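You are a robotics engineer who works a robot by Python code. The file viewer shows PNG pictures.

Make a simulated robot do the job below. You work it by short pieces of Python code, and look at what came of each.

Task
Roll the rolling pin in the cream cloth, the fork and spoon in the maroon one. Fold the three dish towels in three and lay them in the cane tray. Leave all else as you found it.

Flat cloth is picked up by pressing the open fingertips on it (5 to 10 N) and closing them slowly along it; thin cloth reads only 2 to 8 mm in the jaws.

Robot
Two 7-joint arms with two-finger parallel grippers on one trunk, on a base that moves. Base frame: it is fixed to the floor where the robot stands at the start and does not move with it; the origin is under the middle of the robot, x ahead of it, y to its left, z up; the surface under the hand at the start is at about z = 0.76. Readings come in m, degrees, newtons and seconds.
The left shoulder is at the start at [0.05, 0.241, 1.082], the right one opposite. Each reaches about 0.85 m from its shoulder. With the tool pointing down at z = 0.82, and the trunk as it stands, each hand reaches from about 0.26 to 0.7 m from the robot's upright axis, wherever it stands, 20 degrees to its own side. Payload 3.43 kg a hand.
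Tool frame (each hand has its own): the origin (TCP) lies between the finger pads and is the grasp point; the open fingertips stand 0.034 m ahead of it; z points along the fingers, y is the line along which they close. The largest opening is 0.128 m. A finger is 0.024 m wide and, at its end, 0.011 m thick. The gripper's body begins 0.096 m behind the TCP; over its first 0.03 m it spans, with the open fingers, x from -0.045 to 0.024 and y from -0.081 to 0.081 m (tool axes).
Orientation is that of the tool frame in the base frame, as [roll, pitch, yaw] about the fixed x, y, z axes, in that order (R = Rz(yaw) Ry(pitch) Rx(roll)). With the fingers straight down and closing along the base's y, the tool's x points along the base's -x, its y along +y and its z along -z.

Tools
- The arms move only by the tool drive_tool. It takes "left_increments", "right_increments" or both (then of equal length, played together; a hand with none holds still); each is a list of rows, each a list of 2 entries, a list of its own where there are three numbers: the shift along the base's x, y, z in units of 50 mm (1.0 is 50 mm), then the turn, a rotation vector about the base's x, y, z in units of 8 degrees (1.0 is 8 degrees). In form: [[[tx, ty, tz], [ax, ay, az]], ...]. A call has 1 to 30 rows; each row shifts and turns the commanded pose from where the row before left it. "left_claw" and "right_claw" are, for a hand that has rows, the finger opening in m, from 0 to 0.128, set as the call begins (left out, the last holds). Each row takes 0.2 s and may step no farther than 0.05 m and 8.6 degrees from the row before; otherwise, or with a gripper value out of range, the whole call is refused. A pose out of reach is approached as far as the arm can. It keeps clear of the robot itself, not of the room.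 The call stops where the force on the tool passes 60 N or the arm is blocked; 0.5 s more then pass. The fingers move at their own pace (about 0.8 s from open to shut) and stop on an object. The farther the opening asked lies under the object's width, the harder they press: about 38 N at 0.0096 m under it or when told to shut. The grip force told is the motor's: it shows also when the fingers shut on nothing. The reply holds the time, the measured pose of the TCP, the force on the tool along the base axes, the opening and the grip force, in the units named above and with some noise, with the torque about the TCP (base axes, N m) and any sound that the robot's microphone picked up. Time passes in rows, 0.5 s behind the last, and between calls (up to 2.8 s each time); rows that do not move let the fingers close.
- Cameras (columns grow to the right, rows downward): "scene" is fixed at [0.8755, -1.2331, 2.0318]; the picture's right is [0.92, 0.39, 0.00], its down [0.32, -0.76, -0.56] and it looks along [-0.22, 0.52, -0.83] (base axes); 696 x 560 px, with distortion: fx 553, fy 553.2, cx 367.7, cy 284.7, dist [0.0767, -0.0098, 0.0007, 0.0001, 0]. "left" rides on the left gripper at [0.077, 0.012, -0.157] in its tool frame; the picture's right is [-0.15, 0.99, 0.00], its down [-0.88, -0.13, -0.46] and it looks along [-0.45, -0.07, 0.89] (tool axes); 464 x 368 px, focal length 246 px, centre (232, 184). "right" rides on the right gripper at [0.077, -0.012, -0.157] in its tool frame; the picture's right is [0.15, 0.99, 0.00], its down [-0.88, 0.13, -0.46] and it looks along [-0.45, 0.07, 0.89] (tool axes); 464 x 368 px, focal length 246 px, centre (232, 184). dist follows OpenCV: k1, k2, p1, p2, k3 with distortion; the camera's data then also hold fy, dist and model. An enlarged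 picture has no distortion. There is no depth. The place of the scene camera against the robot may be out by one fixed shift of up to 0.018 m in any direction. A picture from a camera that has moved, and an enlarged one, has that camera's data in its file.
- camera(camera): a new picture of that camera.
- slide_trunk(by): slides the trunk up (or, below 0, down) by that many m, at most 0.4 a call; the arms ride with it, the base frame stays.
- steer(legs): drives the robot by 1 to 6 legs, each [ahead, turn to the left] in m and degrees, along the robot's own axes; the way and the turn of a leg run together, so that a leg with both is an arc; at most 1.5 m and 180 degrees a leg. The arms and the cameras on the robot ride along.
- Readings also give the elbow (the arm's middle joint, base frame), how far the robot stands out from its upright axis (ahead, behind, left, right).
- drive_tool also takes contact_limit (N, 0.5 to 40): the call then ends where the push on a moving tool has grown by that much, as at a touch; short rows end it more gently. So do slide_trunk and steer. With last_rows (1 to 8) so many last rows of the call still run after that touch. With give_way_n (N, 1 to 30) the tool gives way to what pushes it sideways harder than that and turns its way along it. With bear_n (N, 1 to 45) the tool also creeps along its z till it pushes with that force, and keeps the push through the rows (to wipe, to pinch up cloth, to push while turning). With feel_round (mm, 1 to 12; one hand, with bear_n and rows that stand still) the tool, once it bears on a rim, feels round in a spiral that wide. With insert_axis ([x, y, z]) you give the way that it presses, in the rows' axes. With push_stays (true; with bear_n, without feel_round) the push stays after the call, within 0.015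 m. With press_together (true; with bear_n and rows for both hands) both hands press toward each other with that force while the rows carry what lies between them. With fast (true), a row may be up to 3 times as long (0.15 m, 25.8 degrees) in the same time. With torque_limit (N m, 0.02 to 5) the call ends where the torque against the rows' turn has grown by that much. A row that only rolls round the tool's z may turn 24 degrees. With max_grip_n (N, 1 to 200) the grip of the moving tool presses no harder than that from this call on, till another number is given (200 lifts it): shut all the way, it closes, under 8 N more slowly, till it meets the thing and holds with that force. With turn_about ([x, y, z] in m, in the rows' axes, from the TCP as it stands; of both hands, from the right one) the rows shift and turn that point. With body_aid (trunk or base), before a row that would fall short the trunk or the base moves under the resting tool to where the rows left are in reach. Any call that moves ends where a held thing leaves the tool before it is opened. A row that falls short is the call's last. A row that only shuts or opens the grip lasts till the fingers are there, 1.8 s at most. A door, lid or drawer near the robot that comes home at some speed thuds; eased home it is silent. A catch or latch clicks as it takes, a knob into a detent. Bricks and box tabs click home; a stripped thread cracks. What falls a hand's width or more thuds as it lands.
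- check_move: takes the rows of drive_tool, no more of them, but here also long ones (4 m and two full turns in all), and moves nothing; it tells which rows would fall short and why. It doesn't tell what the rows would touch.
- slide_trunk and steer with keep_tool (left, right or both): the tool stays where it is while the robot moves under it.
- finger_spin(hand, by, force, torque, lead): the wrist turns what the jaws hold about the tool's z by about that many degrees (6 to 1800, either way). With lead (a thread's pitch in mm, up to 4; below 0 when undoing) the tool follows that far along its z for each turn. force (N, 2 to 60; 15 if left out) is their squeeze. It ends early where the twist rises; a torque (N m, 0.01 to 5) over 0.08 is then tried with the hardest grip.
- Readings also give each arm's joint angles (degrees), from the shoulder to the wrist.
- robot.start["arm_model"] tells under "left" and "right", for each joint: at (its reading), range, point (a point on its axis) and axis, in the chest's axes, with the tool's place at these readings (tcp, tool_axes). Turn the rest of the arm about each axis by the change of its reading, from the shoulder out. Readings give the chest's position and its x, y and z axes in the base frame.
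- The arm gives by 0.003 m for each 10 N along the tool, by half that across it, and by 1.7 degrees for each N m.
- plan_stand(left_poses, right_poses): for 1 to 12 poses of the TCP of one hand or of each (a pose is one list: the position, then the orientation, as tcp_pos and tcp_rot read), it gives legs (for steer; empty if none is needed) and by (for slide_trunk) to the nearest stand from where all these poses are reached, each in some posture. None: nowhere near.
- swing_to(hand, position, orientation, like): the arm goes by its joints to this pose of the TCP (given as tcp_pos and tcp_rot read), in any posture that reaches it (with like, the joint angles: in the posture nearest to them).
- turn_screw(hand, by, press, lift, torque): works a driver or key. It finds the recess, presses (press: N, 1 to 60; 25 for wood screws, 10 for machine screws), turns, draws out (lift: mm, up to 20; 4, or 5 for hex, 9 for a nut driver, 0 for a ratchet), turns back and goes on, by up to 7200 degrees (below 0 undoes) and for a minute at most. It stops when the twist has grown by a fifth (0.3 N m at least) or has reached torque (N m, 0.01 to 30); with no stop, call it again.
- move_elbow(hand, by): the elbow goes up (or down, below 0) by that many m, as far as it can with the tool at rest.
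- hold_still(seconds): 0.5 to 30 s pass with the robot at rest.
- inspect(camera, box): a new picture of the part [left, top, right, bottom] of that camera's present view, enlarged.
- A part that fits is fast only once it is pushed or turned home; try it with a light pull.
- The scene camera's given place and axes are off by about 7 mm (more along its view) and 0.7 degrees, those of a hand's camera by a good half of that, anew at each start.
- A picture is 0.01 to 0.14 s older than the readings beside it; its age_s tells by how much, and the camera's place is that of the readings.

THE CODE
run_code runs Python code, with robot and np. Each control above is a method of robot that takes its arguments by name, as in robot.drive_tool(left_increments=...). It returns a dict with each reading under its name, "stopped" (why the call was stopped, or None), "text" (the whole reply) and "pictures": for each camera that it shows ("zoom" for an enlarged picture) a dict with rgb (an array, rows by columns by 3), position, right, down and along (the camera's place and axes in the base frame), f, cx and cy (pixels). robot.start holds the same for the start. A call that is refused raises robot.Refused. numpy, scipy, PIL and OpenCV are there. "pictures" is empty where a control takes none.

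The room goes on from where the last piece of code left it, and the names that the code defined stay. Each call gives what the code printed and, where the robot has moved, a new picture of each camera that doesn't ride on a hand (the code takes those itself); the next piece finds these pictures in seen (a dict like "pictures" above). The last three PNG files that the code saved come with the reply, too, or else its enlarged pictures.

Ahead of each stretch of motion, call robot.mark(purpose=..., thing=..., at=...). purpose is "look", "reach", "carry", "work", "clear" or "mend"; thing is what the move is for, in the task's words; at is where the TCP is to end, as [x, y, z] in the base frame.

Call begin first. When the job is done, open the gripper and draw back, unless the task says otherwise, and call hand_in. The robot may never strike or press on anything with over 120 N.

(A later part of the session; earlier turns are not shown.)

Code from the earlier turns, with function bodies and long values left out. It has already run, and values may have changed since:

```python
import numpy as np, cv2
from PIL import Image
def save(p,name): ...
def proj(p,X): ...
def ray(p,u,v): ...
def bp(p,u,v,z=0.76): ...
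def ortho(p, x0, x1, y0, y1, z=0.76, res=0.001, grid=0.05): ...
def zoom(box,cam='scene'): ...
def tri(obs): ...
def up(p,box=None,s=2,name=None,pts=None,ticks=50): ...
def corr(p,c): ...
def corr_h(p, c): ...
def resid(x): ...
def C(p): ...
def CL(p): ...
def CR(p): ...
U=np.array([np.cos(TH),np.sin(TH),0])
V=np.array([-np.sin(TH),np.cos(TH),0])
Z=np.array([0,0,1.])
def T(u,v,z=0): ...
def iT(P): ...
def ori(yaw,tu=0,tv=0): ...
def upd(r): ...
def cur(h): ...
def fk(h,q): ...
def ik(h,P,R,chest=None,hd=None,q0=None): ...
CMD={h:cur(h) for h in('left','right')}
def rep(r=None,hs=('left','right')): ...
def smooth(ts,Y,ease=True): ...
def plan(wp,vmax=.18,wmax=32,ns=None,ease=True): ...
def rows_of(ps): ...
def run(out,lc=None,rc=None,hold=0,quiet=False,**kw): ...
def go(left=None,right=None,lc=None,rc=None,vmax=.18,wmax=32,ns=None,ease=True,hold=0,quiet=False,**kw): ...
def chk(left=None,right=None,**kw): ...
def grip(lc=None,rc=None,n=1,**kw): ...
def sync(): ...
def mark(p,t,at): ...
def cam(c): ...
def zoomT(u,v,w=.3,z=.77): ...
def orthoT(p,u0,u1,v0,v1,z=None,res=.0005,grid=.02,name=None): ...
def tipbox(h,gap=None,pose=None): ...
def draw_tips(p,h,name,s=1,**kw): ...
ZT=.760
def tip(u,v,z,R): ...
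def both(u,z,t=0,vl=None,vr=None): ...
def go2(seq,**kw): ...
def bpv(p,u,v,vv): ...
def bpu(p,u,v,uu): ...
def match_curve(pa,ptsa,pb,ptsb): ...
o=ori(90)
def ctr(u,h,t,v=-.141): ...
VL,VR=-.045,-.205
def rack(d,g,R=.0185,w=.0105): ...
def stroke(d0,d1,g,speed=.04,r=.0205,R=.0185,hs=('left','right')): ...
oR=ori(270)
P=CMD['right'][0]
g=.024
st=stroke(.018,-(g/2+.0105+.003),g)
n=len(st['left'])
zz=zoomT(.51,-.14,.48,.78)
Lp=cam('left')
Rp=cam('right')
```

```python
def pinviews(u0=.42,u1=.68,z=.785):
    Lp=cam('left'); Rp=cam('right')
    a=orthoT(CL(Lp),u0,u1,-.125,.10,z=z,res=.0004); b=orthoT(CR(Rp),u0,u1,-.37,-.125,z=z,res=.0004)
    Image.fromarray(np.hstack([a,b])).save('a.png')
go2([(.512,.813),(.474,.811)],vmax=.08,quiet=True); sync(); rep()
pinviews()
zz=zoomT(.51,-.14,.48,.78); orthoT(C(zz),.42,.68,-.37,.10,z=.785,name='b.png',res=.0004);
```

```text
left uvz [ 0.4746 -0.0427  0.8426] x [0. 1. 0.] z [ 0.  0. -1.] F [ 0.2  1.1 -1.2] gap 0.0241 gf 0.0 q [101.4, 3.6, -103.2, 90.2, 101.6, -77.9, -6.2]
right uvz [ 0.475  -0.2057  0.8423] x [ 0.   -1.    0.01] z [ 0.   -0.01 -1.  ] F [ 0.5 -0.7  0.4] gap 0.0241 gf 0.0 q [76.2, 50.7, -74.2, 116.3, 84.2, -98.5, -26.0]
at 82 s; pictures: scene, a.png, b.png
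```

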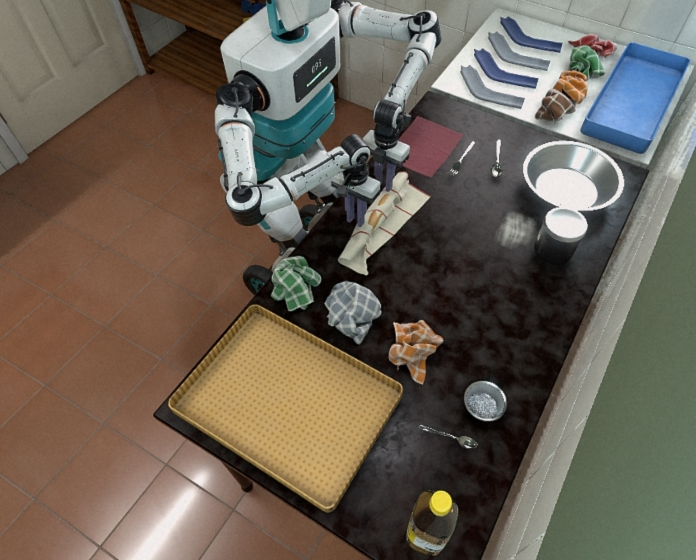

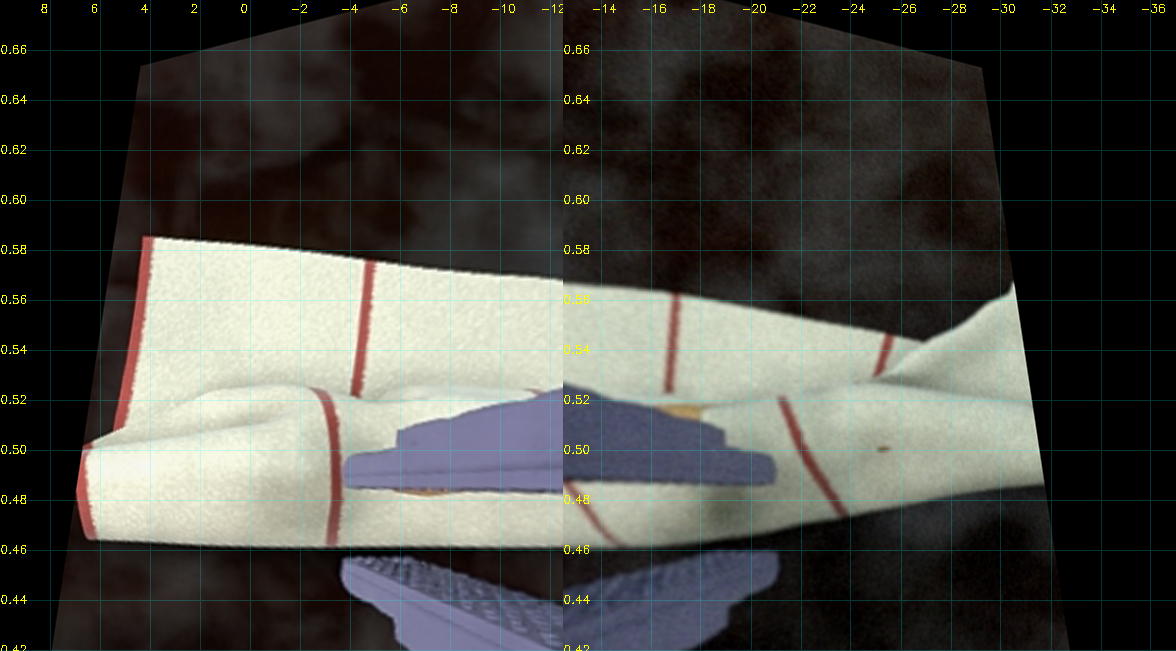

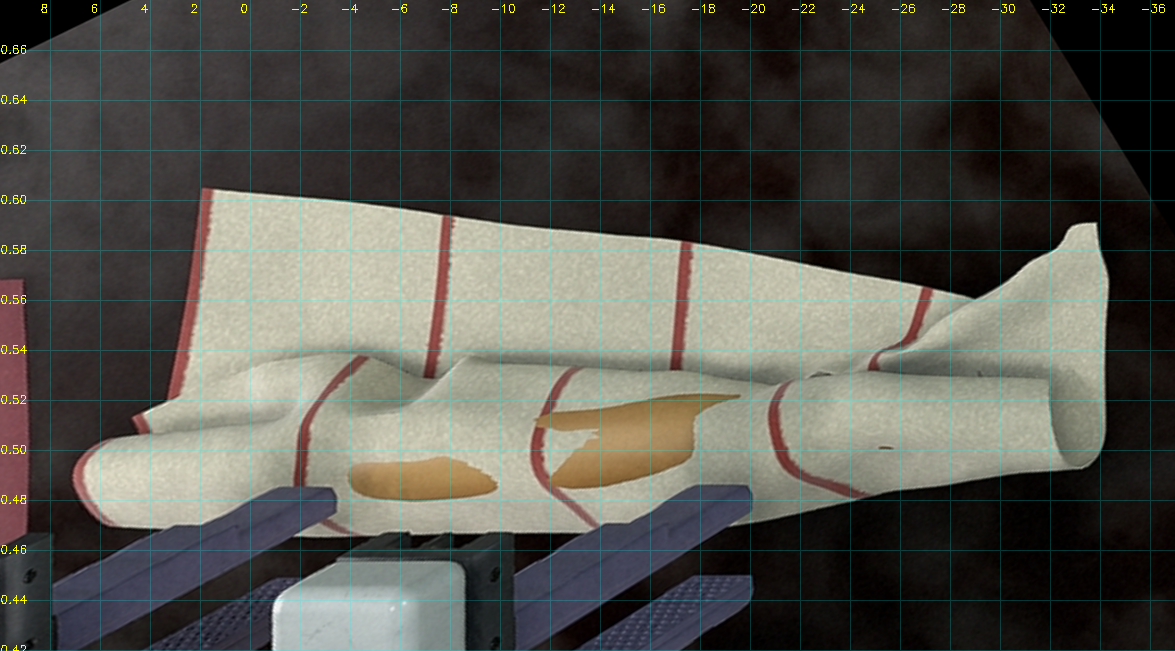

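```python
def roll_once(cl,cr,diff=0.,d0=.018,d1=-(.012+.0105+.003),ztip=.801,F=6):
    go(left=[(tip(cl-d0,VL,ztip,o),o)],right=[(tip(cr-d0,VR,ztip,oR),oR)],ns=[3],quiet=True)
    grip(lc=g,rc=g,n=3,bear_n=F)
    st=stroke(d0,d1,g); n=len(st['left'])
    for h,s in(('left',1),('right',-1)):
        st[h]=[(P+U*s*diff*i/(n-1),R) for i,(P,R) in enumerate(st[h])]
    run(st)
mark('work','rolling pin in cream cloth',both(.573,.80)[1][0])
roll_once(.491,.502,.008)
zz=zoomT(.55,-.14,.48,.78); up(zz,name='c.png',s=2)
go2([(.570,.816),(.530,.814)],vmax=.08,quiet=True); sync(); rep()
pinviews()
zz=zoomT(.55,-.14,.48,.78); orthoT(C(zz),.42,.68,-.37,.10,z=.785,name='b.png',res=.0004);
```

```text
left uvz [ 0.4722 -0.0456  0.8301] x [0. 1. 0.] z [ 0. -0. -1.] F [-1.2  2.4  8.3] gap 0.0238 gf 0.1 q [100.0, 2.9, -104.0, 90.2, 100.1, -76.8, -5.4]
right uvz [ 0.4841 -0.2049  0.8335] x [-0.01 -1.   -0.  ] z [ 0.01  0.   -1.  ] F [-1.   0.6  4.1] gap 0.0241 gf 0.5 q [75.3, 50.0, -74.6, 114.2, 82.8, -97.3, -27.1]
t 83.8 ["left joints allow a turn about the tool's z of: [160.0, -190.0]", "right joints allow a turn about the tool's z of: [200.0, -140.0]"]
pin travel 0.0506 finger travel 0.0941 12
left uvz [ 0.5733 -0.0453  0.8311] x [ 0.    1.   -0.01] z [-0.01 -0.01 -1.  ] F [-1.1  0.8  9. ] gap 0.0241 gf 0.4 q [95.9, -2.6, -103.0, 62.7, 102.2, -80.8, -26.8]
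right uvz [ 0.5699 -0.2053  0.8337] x [-0.01 -1.   -0.  ] z [-0.  0. -1.] F [-1.2  1.9  5.3] gap 0.0238 gf 0.1 q [77.6, 40.4, -74.7, 92.1, 80.9, -97.4, -39.5]
t 86.8 ["left joints allow a turn about the tool's z of: [140.0, -200.0]", "right joints allow a turn about the tool's z of: [210.0, -130.0]"]
left uvz [ 0.5299 -0.0442  0.8447] x [ 0.  1. -0.] z [-0. -0. -1.] F [ 0.7  1.3 -0.5] gap 0.0241 gf 0.1 q [99.7, 1.3, -103.0, 76.8, 102.7, -79.7, -17.0]
right uvz [ 0.53   -0.2057  0.8456] x [-0.01 -1.   -0.  ] z [ 0.  0. -1.] F [-1.   0.5  0.3] gap 0.0241 gf 0.0 q [77.1, 45.0, -73.1, 103.0, 82.9, -99.4, -33.4]
at 89 s; pictures: scene, c.png, a.png, b.png
```

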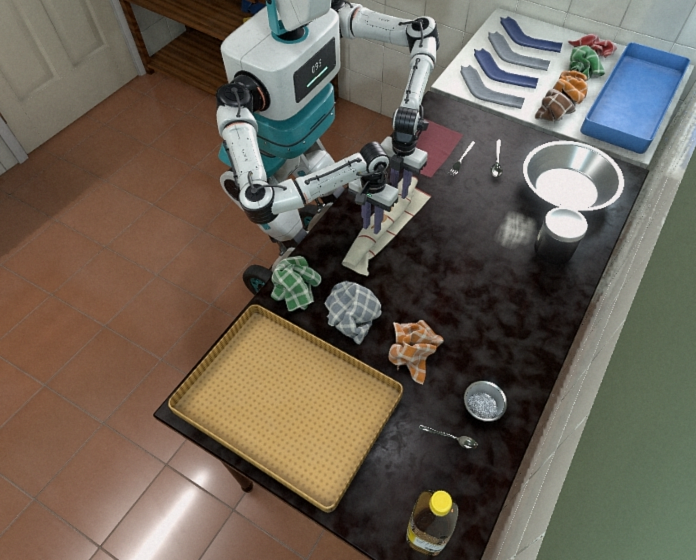

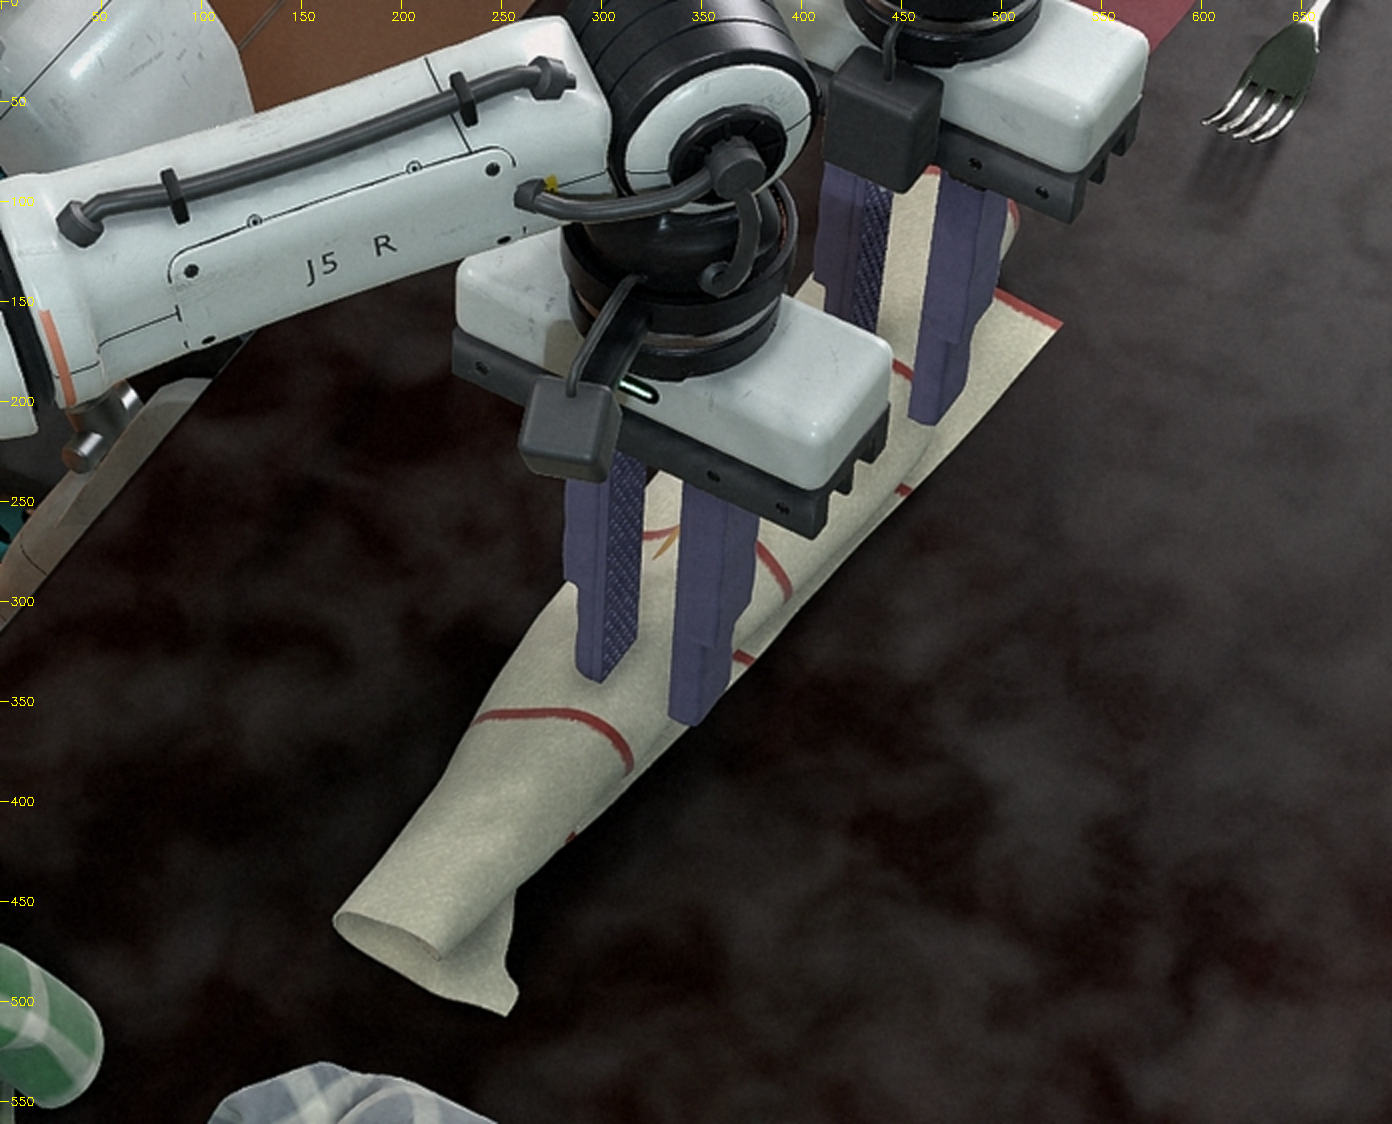

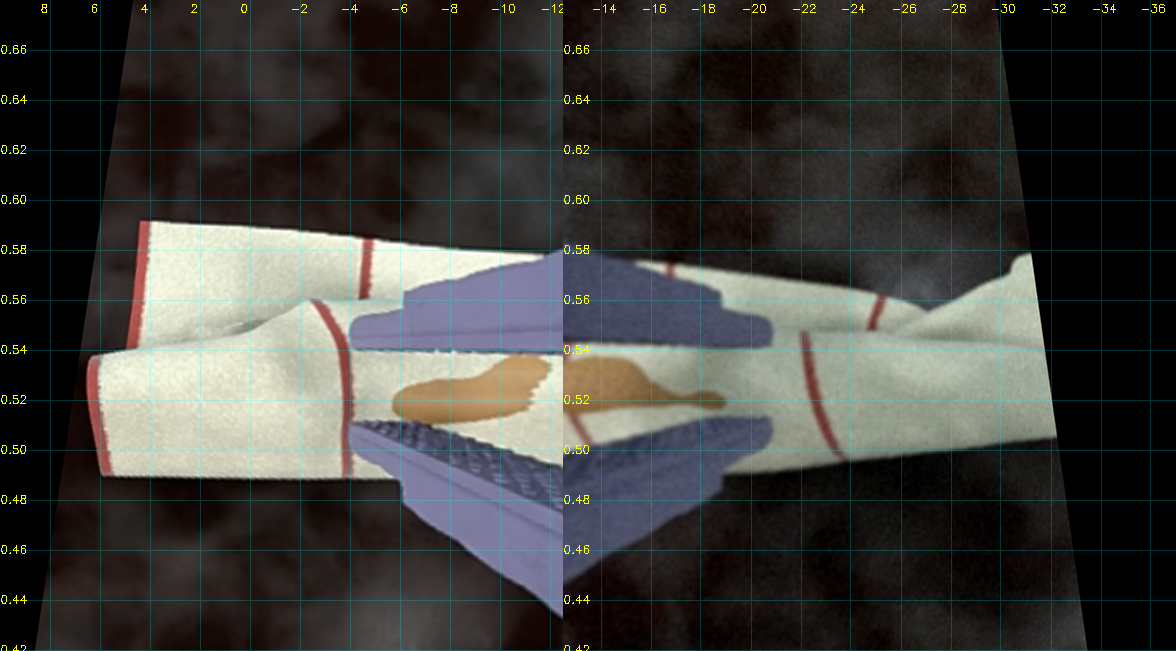

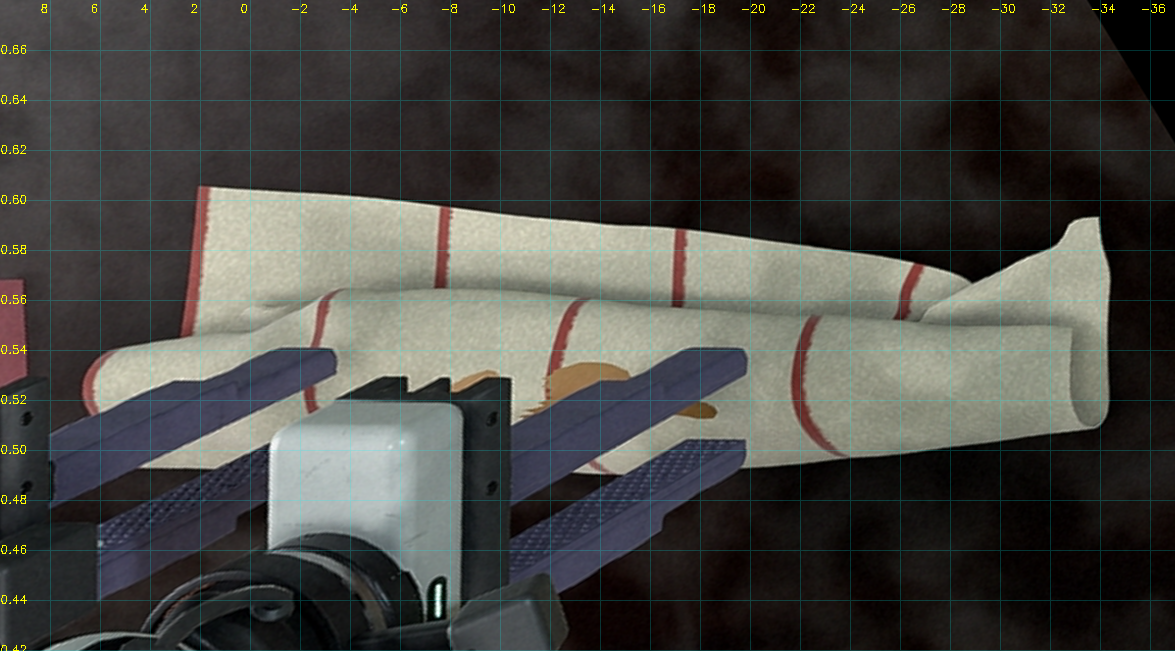

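```python
mark('work','rolling pin in cream cloth',both(.615,.80)[1][0])
roll_once(.524,.527,.003,d0=.019,d1=-(.012+.0105+.008),ztip=.802)
zz=zoomT(.57,-.14,.48,.78); up(zz,name='c.png',s=2)
pinviews()
orthoT(C(zz),.42,.68,-.37,.10,z=.785,name='b.png',res=.0004);
```

```text
left uvz [ 0.5052 -0.0451  0.8304] x [0. 1. 0.] z [ 0. -0. -1.] F [-0.1  2.3  7.8] gap 0.0238 gf 0.1 q [98.8, 2.0, -103.8, 82.5, 100.7, -78.0, -11.9]
right uvz [ 0.5082 -0.2049  0.8334] x [ 0. -1.  0.] z [ 0.01  0.   -1.  ] F [-1.5  1.4  6.5] gap 0.0241 gf 0.1 q [76.1, 47.5, -74.9, 108.4, 82.4, -97.3, -30.8]
t 91.1 ["left joints allow a turn about the tool's z of: [160.0, -190.0]", "right joints allow a turn about the tool's z of: [200.0, -140.0]"]
pin travel 0.0575 finger travel 0.107 14
left uvz [ 0.6151 -0.0467  0.8305] x [ 0.  1. -0.] z [-0.01 -0.   -1.  ] F [ 0.  -2.5  9.7] gap 0.0241 gf 0.0 q [93.0, -8.9, -101.1, 44.9, 100.9, -84.3, -37.3]
right uvz [ 0.6114 -0.2039  0.8321] x [ 0.   -1.   -0.01] z [-0.    0.01 -1.  ] F [-2.3  3.3  3.8] gap 0.0238 gf 0.0 q [79.0, 34.6, -75.0, 79.6, 79.8, -96.8, -46.7]
t 94.3 ["left joints allow a turn about the tool's z of: [130.0, -210.0]", "right joints allow a turn about the tool's z of: [220.0, -120.0]"]
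at 95 s; pictures: scene, c.png, a.png, b.png
```

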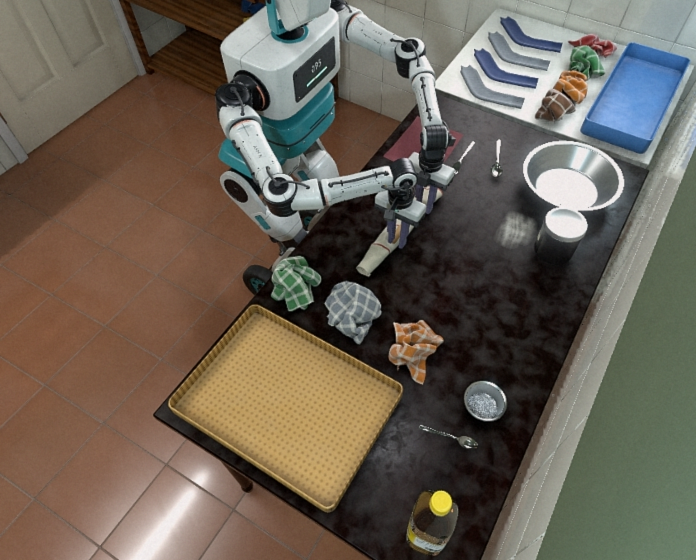

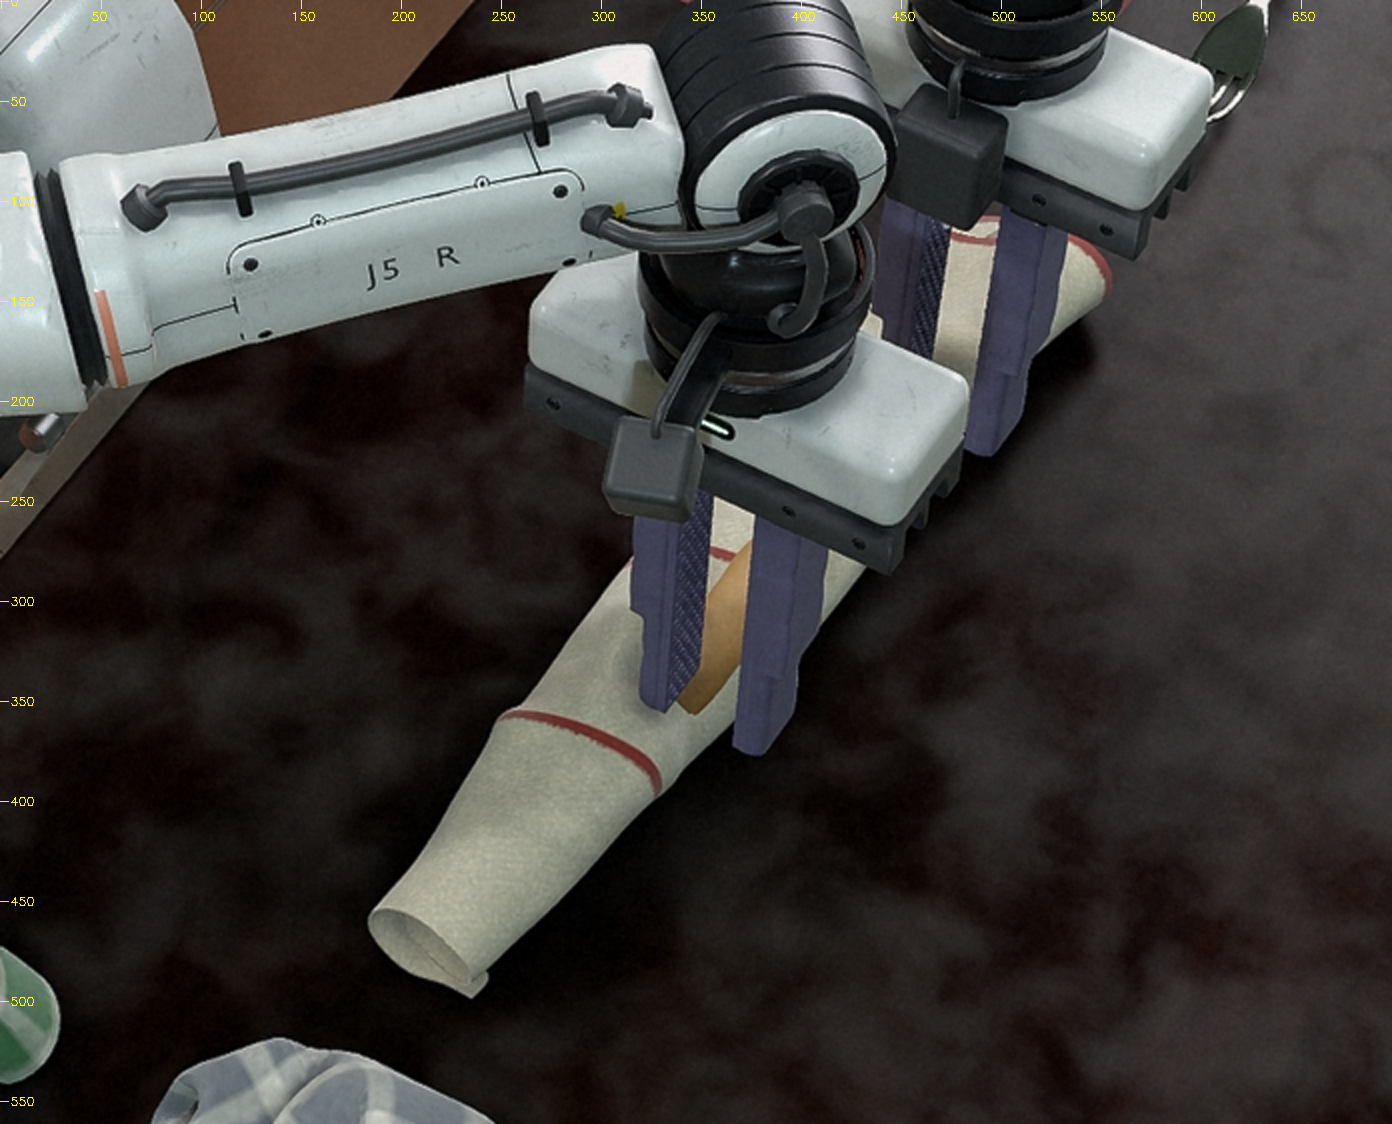

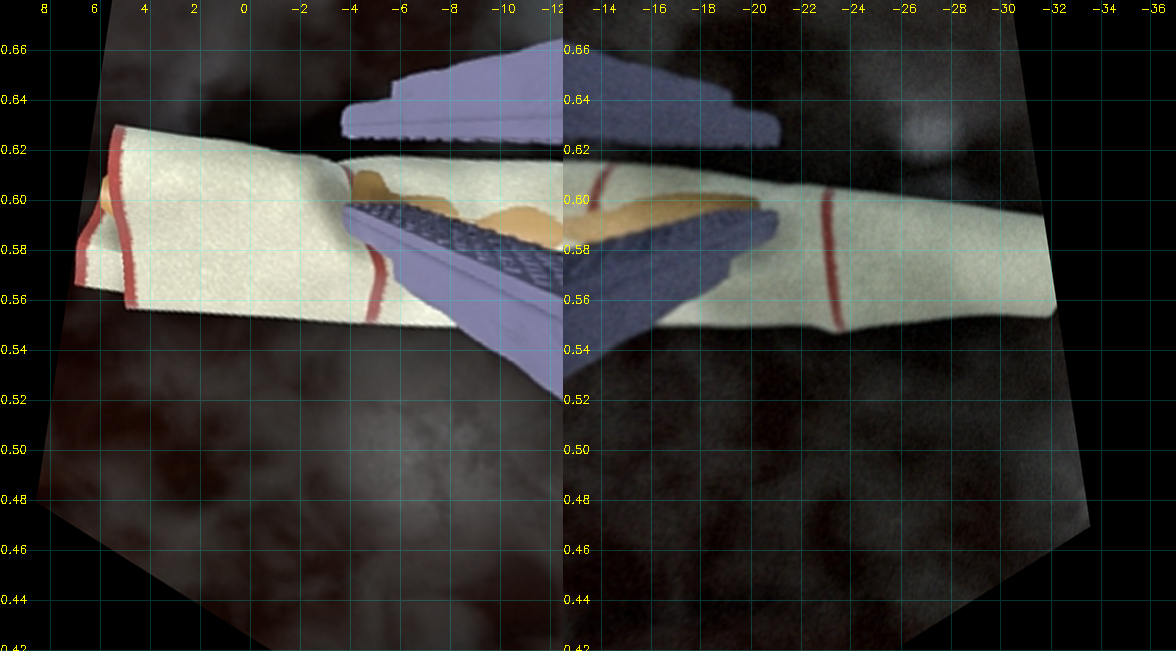

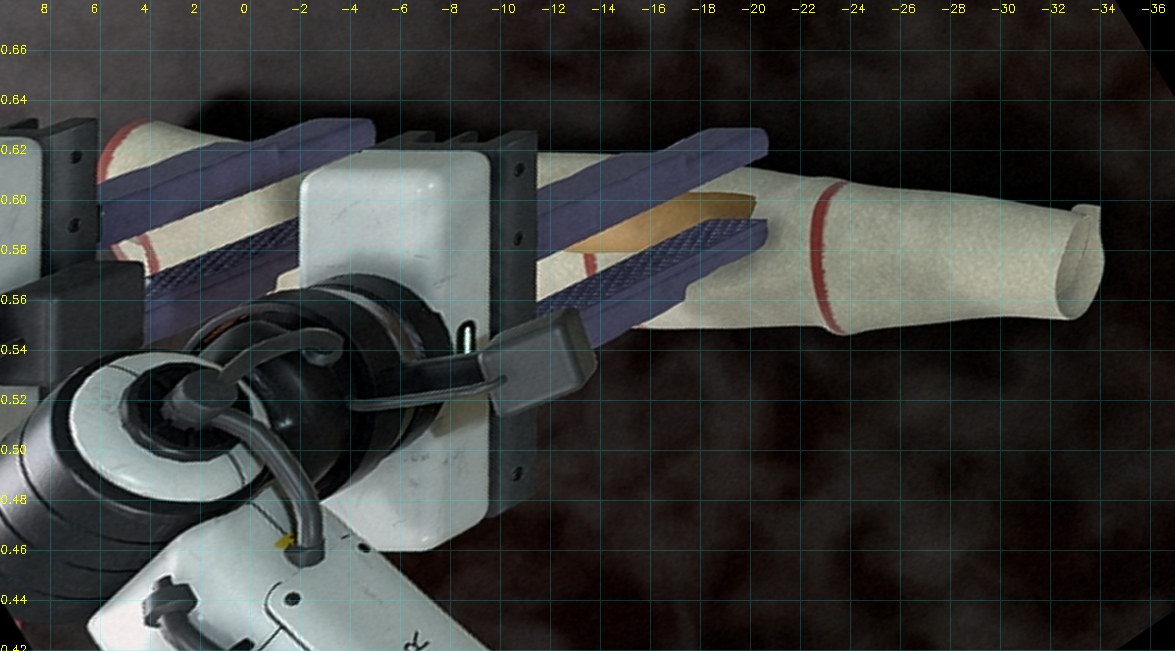

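```python
mark('clear','rolling pin in cream cloth',T(.60,-.21,.88))
go(left=[(CMD['left'][0]+Z*.006,None),(CMD['left'][0]+Z*.05+V*.005,None)],right=[(CMD['right'][0]+Z*.006,None),(CMD['right'][0]+Z*.05,None)],ns=[3,3],quiet=True); sync(); rep()
zz=zoomT(.57,-.14,.48,.78); up(zz,name='c.png',s=2)
pinviews()
```

```text
left uvz [ 0.6156 -0.0411  0.875 ] x [0. 1. 0.] z [-0.01  0.   -1.  ] F [ 0.6  0.8 -1.9] gap 0.0241 gf 0.0 q [97.9, -7.6, -100.1, 46.7, 103.5, -87.6, -37.0]
right uvz [ 0.6122 -0.2048  0.8793] x [ 0. -1. -0.] z [-0.  0. -1.] F [ 0.3  1.  -2.9] gap 0.0241 gf 0.0 q [83.1, 34.3, -72.8, 79.5, 82.0, -101.9, -46.4]
at 97 s; pictures: scene, c.png, a.png
```

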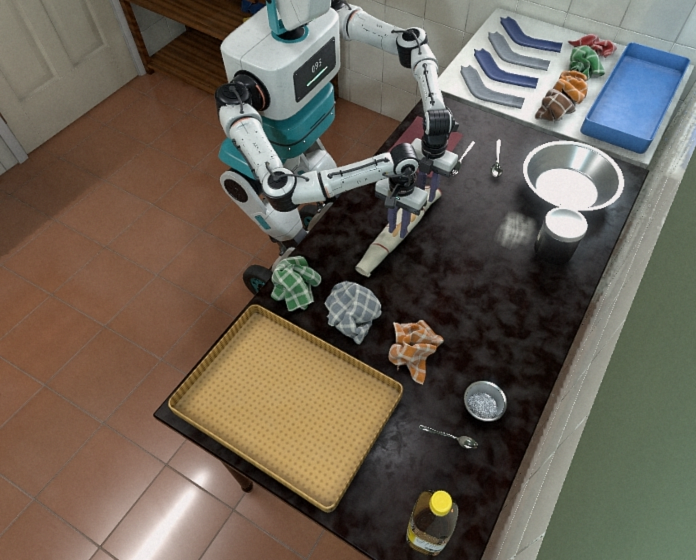

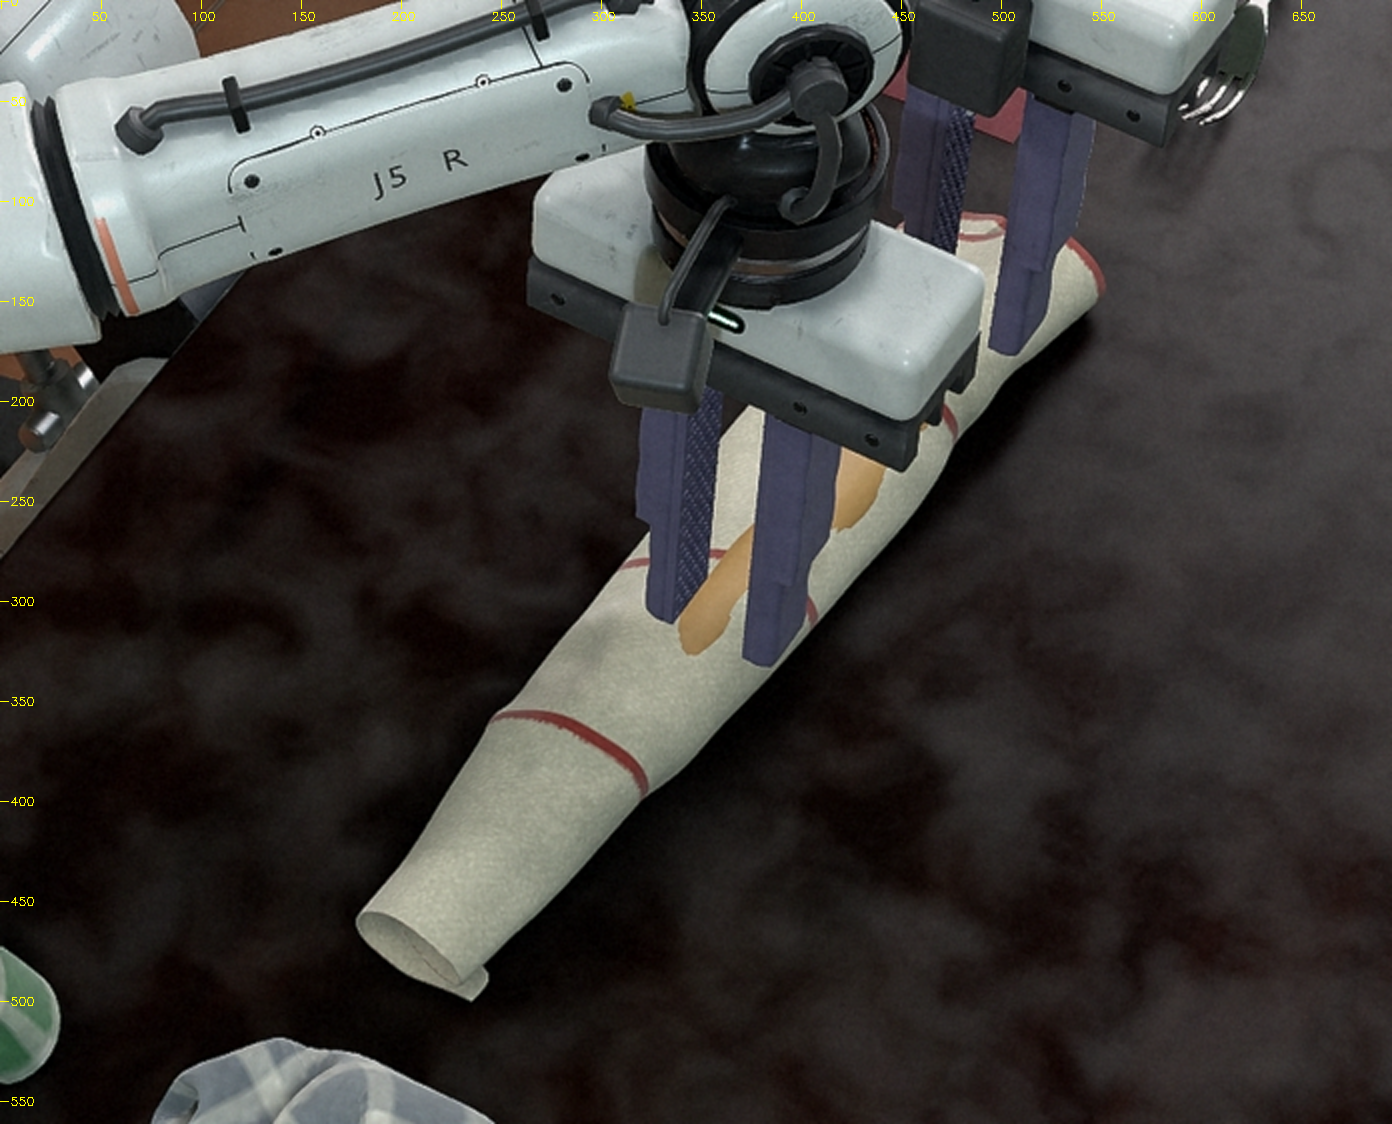

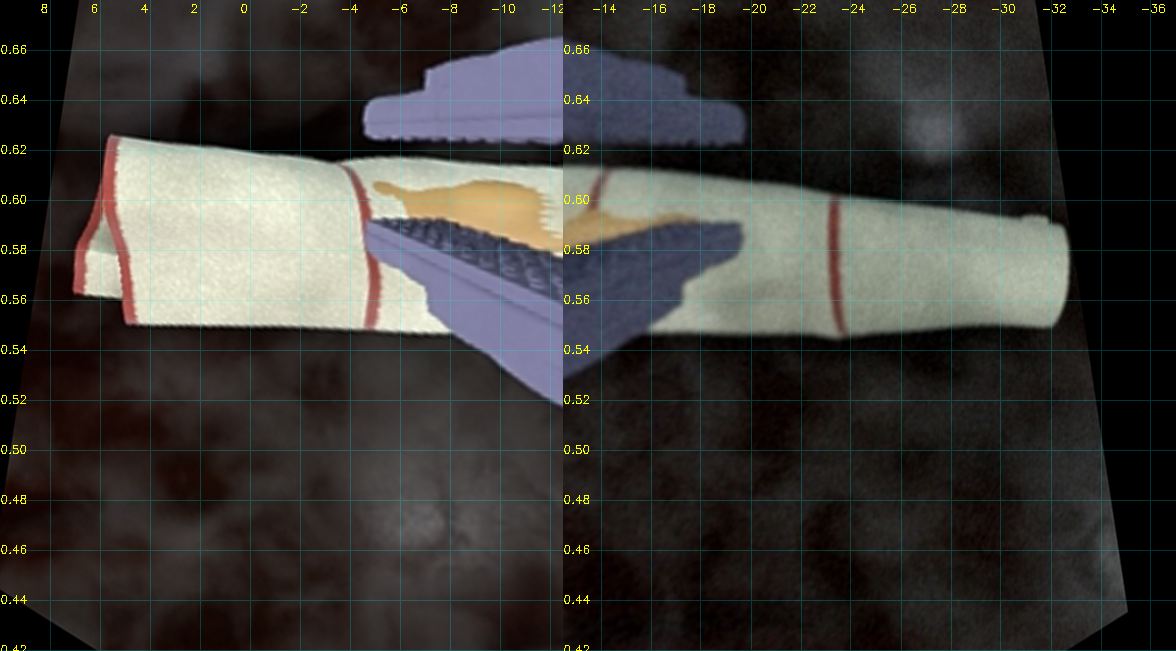

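```python
def ctr2(u,v,h,yaw,t,dep=.0055):
    R=ori(yaw,t); return (T(u,v,ZT+h)-R.as_matrix()[:,2]*(.034-dep),R)
Gp,GR=ctr2(.592,-.128,.0225,266,16,.007)
axg=GR.as_matrix()[:,2]
zc2=zoomT(.64,.27,.3,.765); orthoT(C(zc2),.56,.78,.12,.42,z=.766,name='c.png',res=.0003)
mark('reach','rolling pin in cream cloth',Gp)
go(right=[(Gp-axg*.045,GR)],left=[(T(.605,.25,.87),ori(90))],rc=.054,lc=.035,quiet=True); sync(); rep()
Rp=cam('right'); 
orthoT(CR(Rp),.50,.68,-.34,.06,z=.7825,name='a.png',res=.0004);
zz=zoomT(.59,-.13,.46,.78); save(zz,'b.png')
for a in [(.775,-.128,.07,270,20),(.745,-.128,.023,270,14)]: print(ik('right',*ctr2(*a)))
```

```text
left uvz [0.6048 0.2503 0.8698] x [-0.01  1.   -0.  ] z [-0. -0. -1.] F [ 0.5  0.5 -0.4] gap 0.0349 gf 0.0 q [102.4, 39.6, -104.9, 82.0, 100.5, -84.7, -49.2]
right uvz [ 0.5718 -0.128   0.8508] x [-0.06 -1.   -0.01] z [ 0.28 -0.01 -0.96] F [-0.3  0.1 -1. ] gap 0.054 gf 0.1 q [78.8, 34.8, -76.8, 105.3, 67.7, -93.3, -18.9]
(array([ 85.,  12., -77.,  47.,  67., -78., -55.]), np.float64(0.0), np.float64(0.0))
(array([ 81.,  13., -78.,  48.,  68., -80., -55.]), np.float64(0.0), np.float64(0.0))
at 99 s; pictures: scene, c.png, a.png, b.png
```

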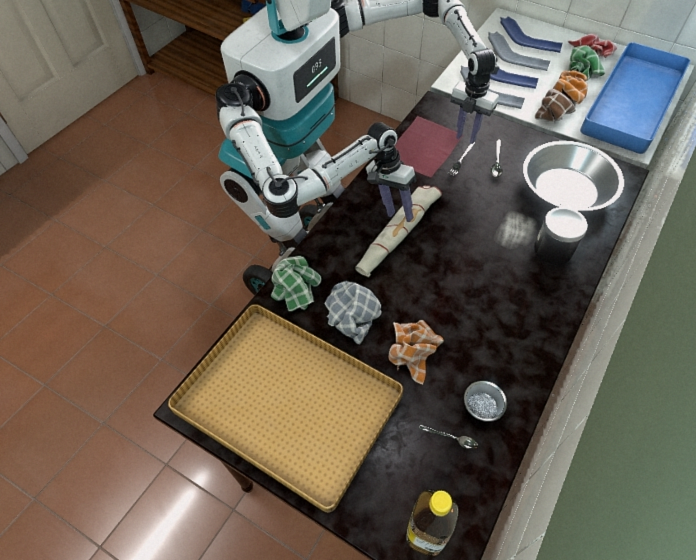

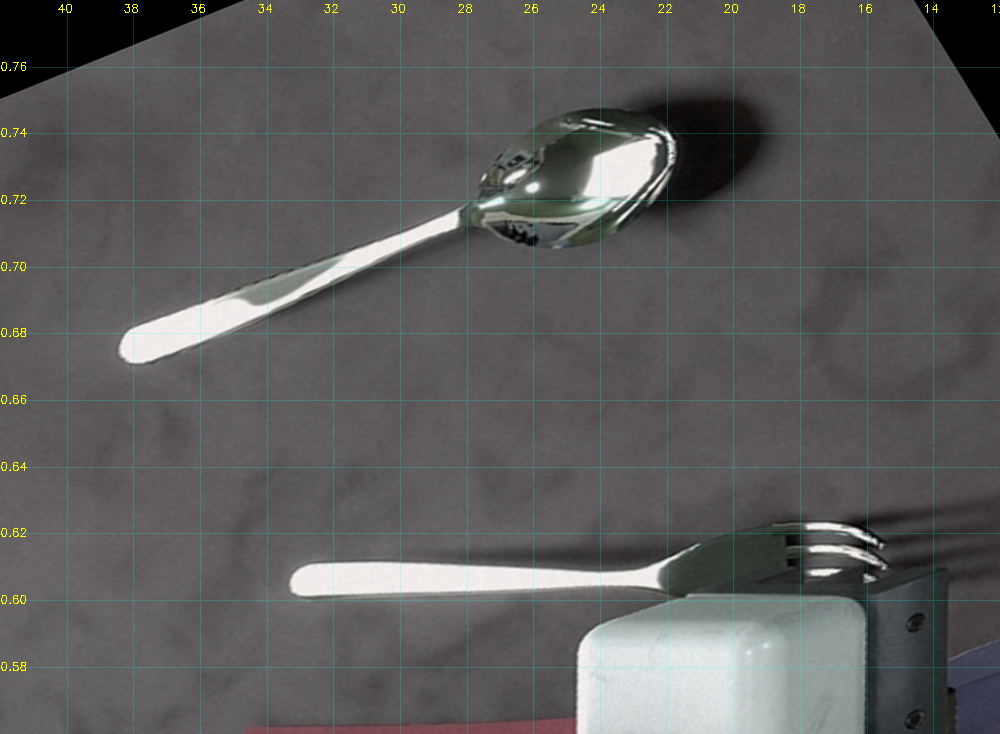

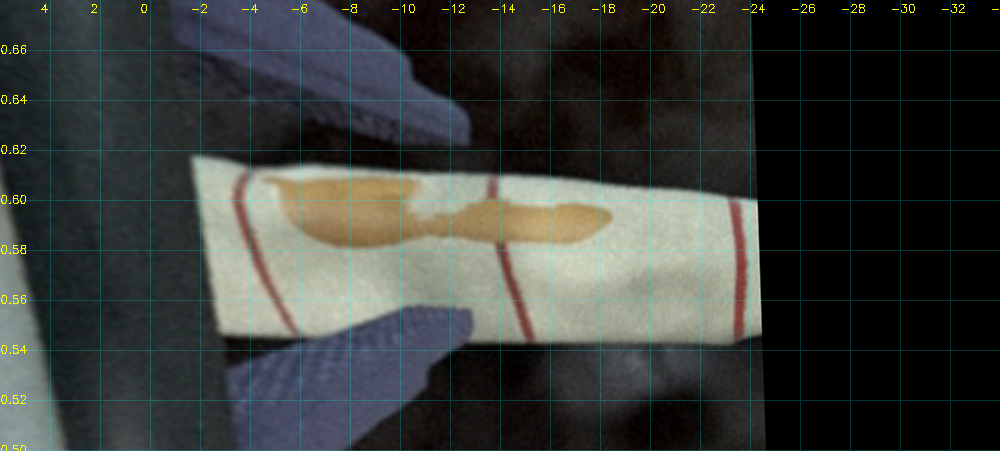

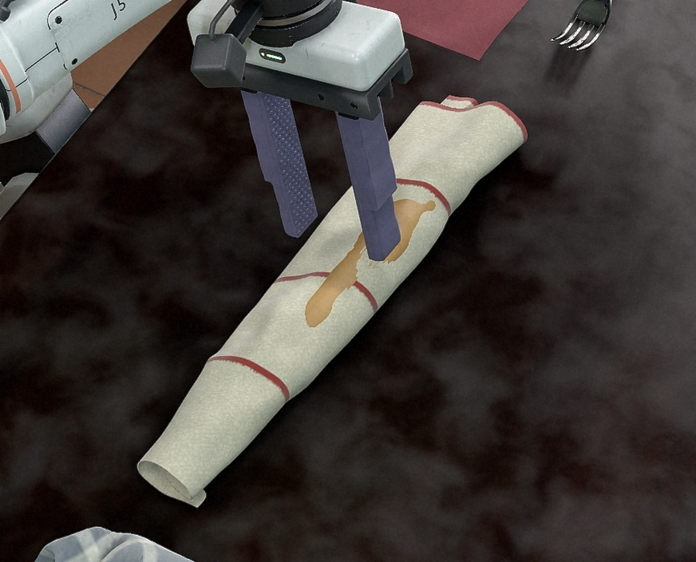

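```python
Gp,GR=ctr2(.591,-.128,.0225,266,16,.007)
go(right=[(Gp,GR)],vmax=.06,quiet=True)
grip(rc=0,max_grip_n=25)
E=ctr2(.748,-.128,.0235,269,12,.007)
mark('carry','rolling pin in cream cloth',E[0])
go(right=[ctr2(.605,-.128,.055,266,16,.007),ctr2(.70,-.128,.075,268,17,.007),ctr2(.775,-.128,.066,269,18,.007)],vmax=.11)
zz=zoomT(.76,-.13,.46,.80); up(zz,name='a.png',s=2); up(cam('right'),name='b.png');
```

```text
right uvz [ 0.5836 -0.1282  0.809 ] x [-0.07 -1.   -0.02] z [ 0.28  0.   -0.96] F [0.2 2.7 0. ] gap 0.0385 gf 22.5 q [74.6, 34.3, -78.8, 102.0, 63.5, -88.2, -20.0]
t 102.3 ["right joints allow a turn about the tool's z of: [220.0, -160.0]"]
right uvz [ 0.7667 -0.1274  0.8523] x [-0.02 -1.   -0.01] z [ 0.31  0.   -0.95] F [-1.5  1.  -1.2] gap 0.0385 gf 22.3 q [84.4, 9.9, -75.7, 42.9, 66.8, -79.2, -56.6]
t 104.8 ["right joints allow a turn about the tool's z of: [230.0, -110.0]"]
at 105 s; pictures: scene, a.png, b.png
```

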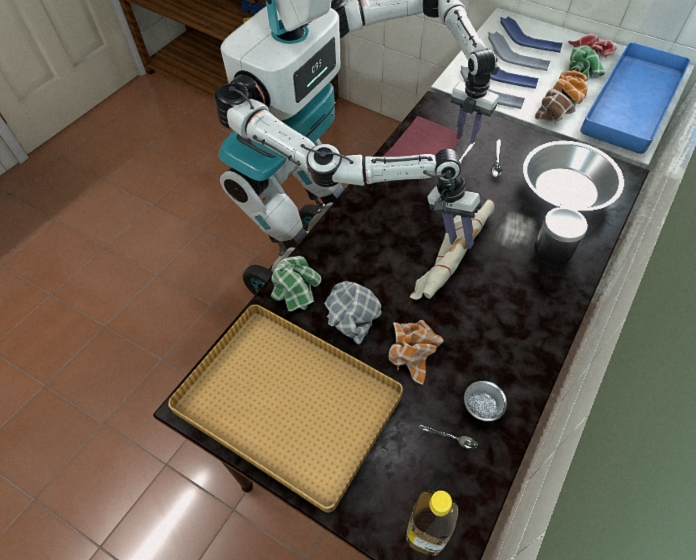

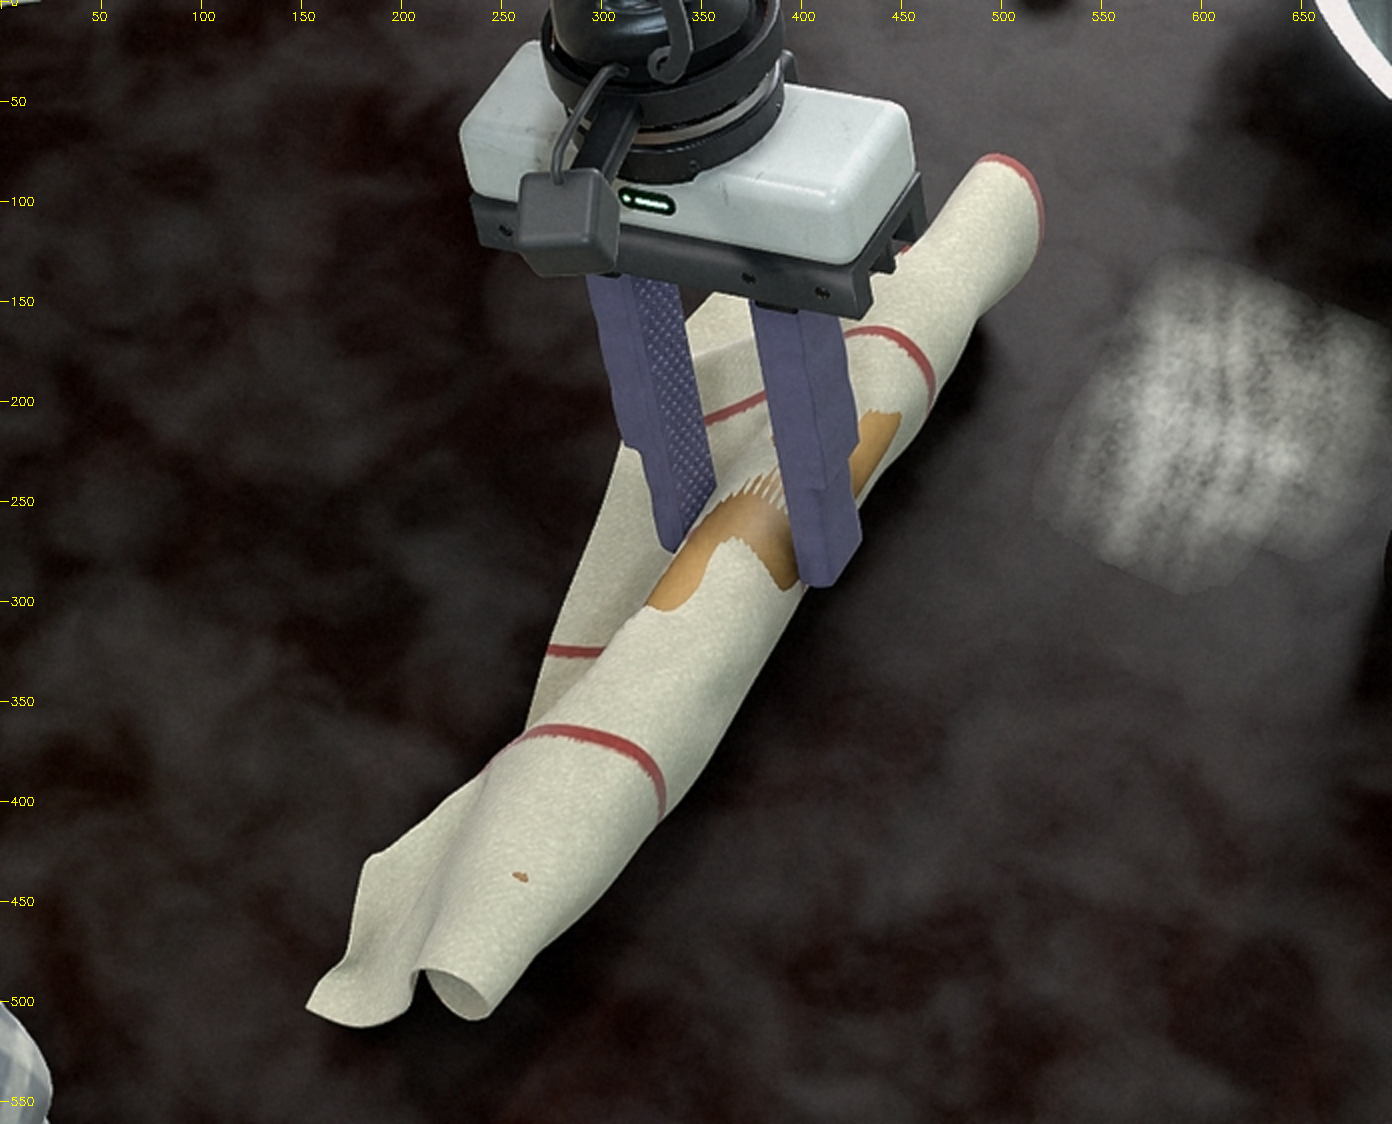

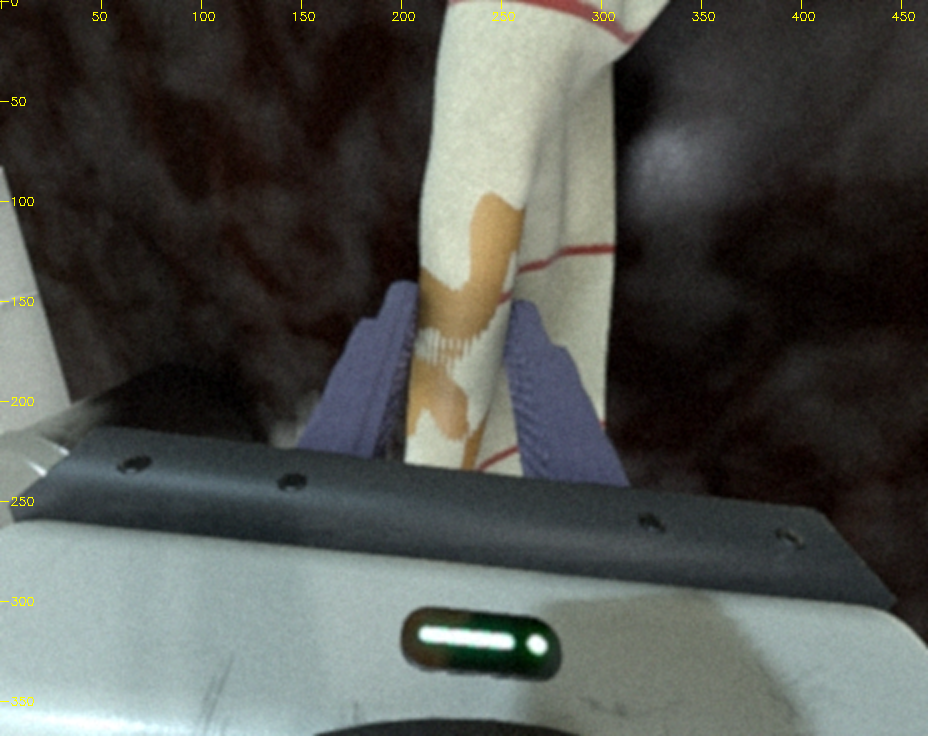

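```python
mark('mend','rolling pin in cream cloth',ctr2(.615,-.128,.024,269,28,.007)[0])
go(right=[ctr2(.745,-.128,.11,269,16,.007),ctr2(.725,-.128,.128,269,14,.007)],vmax=.08)
zz=zoomT(.72,-.13,.46,.85); up(zz,name='a.png',s=2); up(cam('right'),name='b.png');
```

```text
right uvz [ 0.7183 -0.1285  0.9146] x [-0.02 -1.   -0.01] z [ 0.25  0.   -0.97] F [-1.1 -1.1 -3.1] gap 0.0385 gf 22.8 q [89.3, 16.4, -74.9, 57.7, 72.1, -91.0, -49.4]
t 106.3 ["right joints allow a turn about the tool's z of: [230.0, -120.0]"]
at 107 s; pictures: scene, a.png, b.png
```

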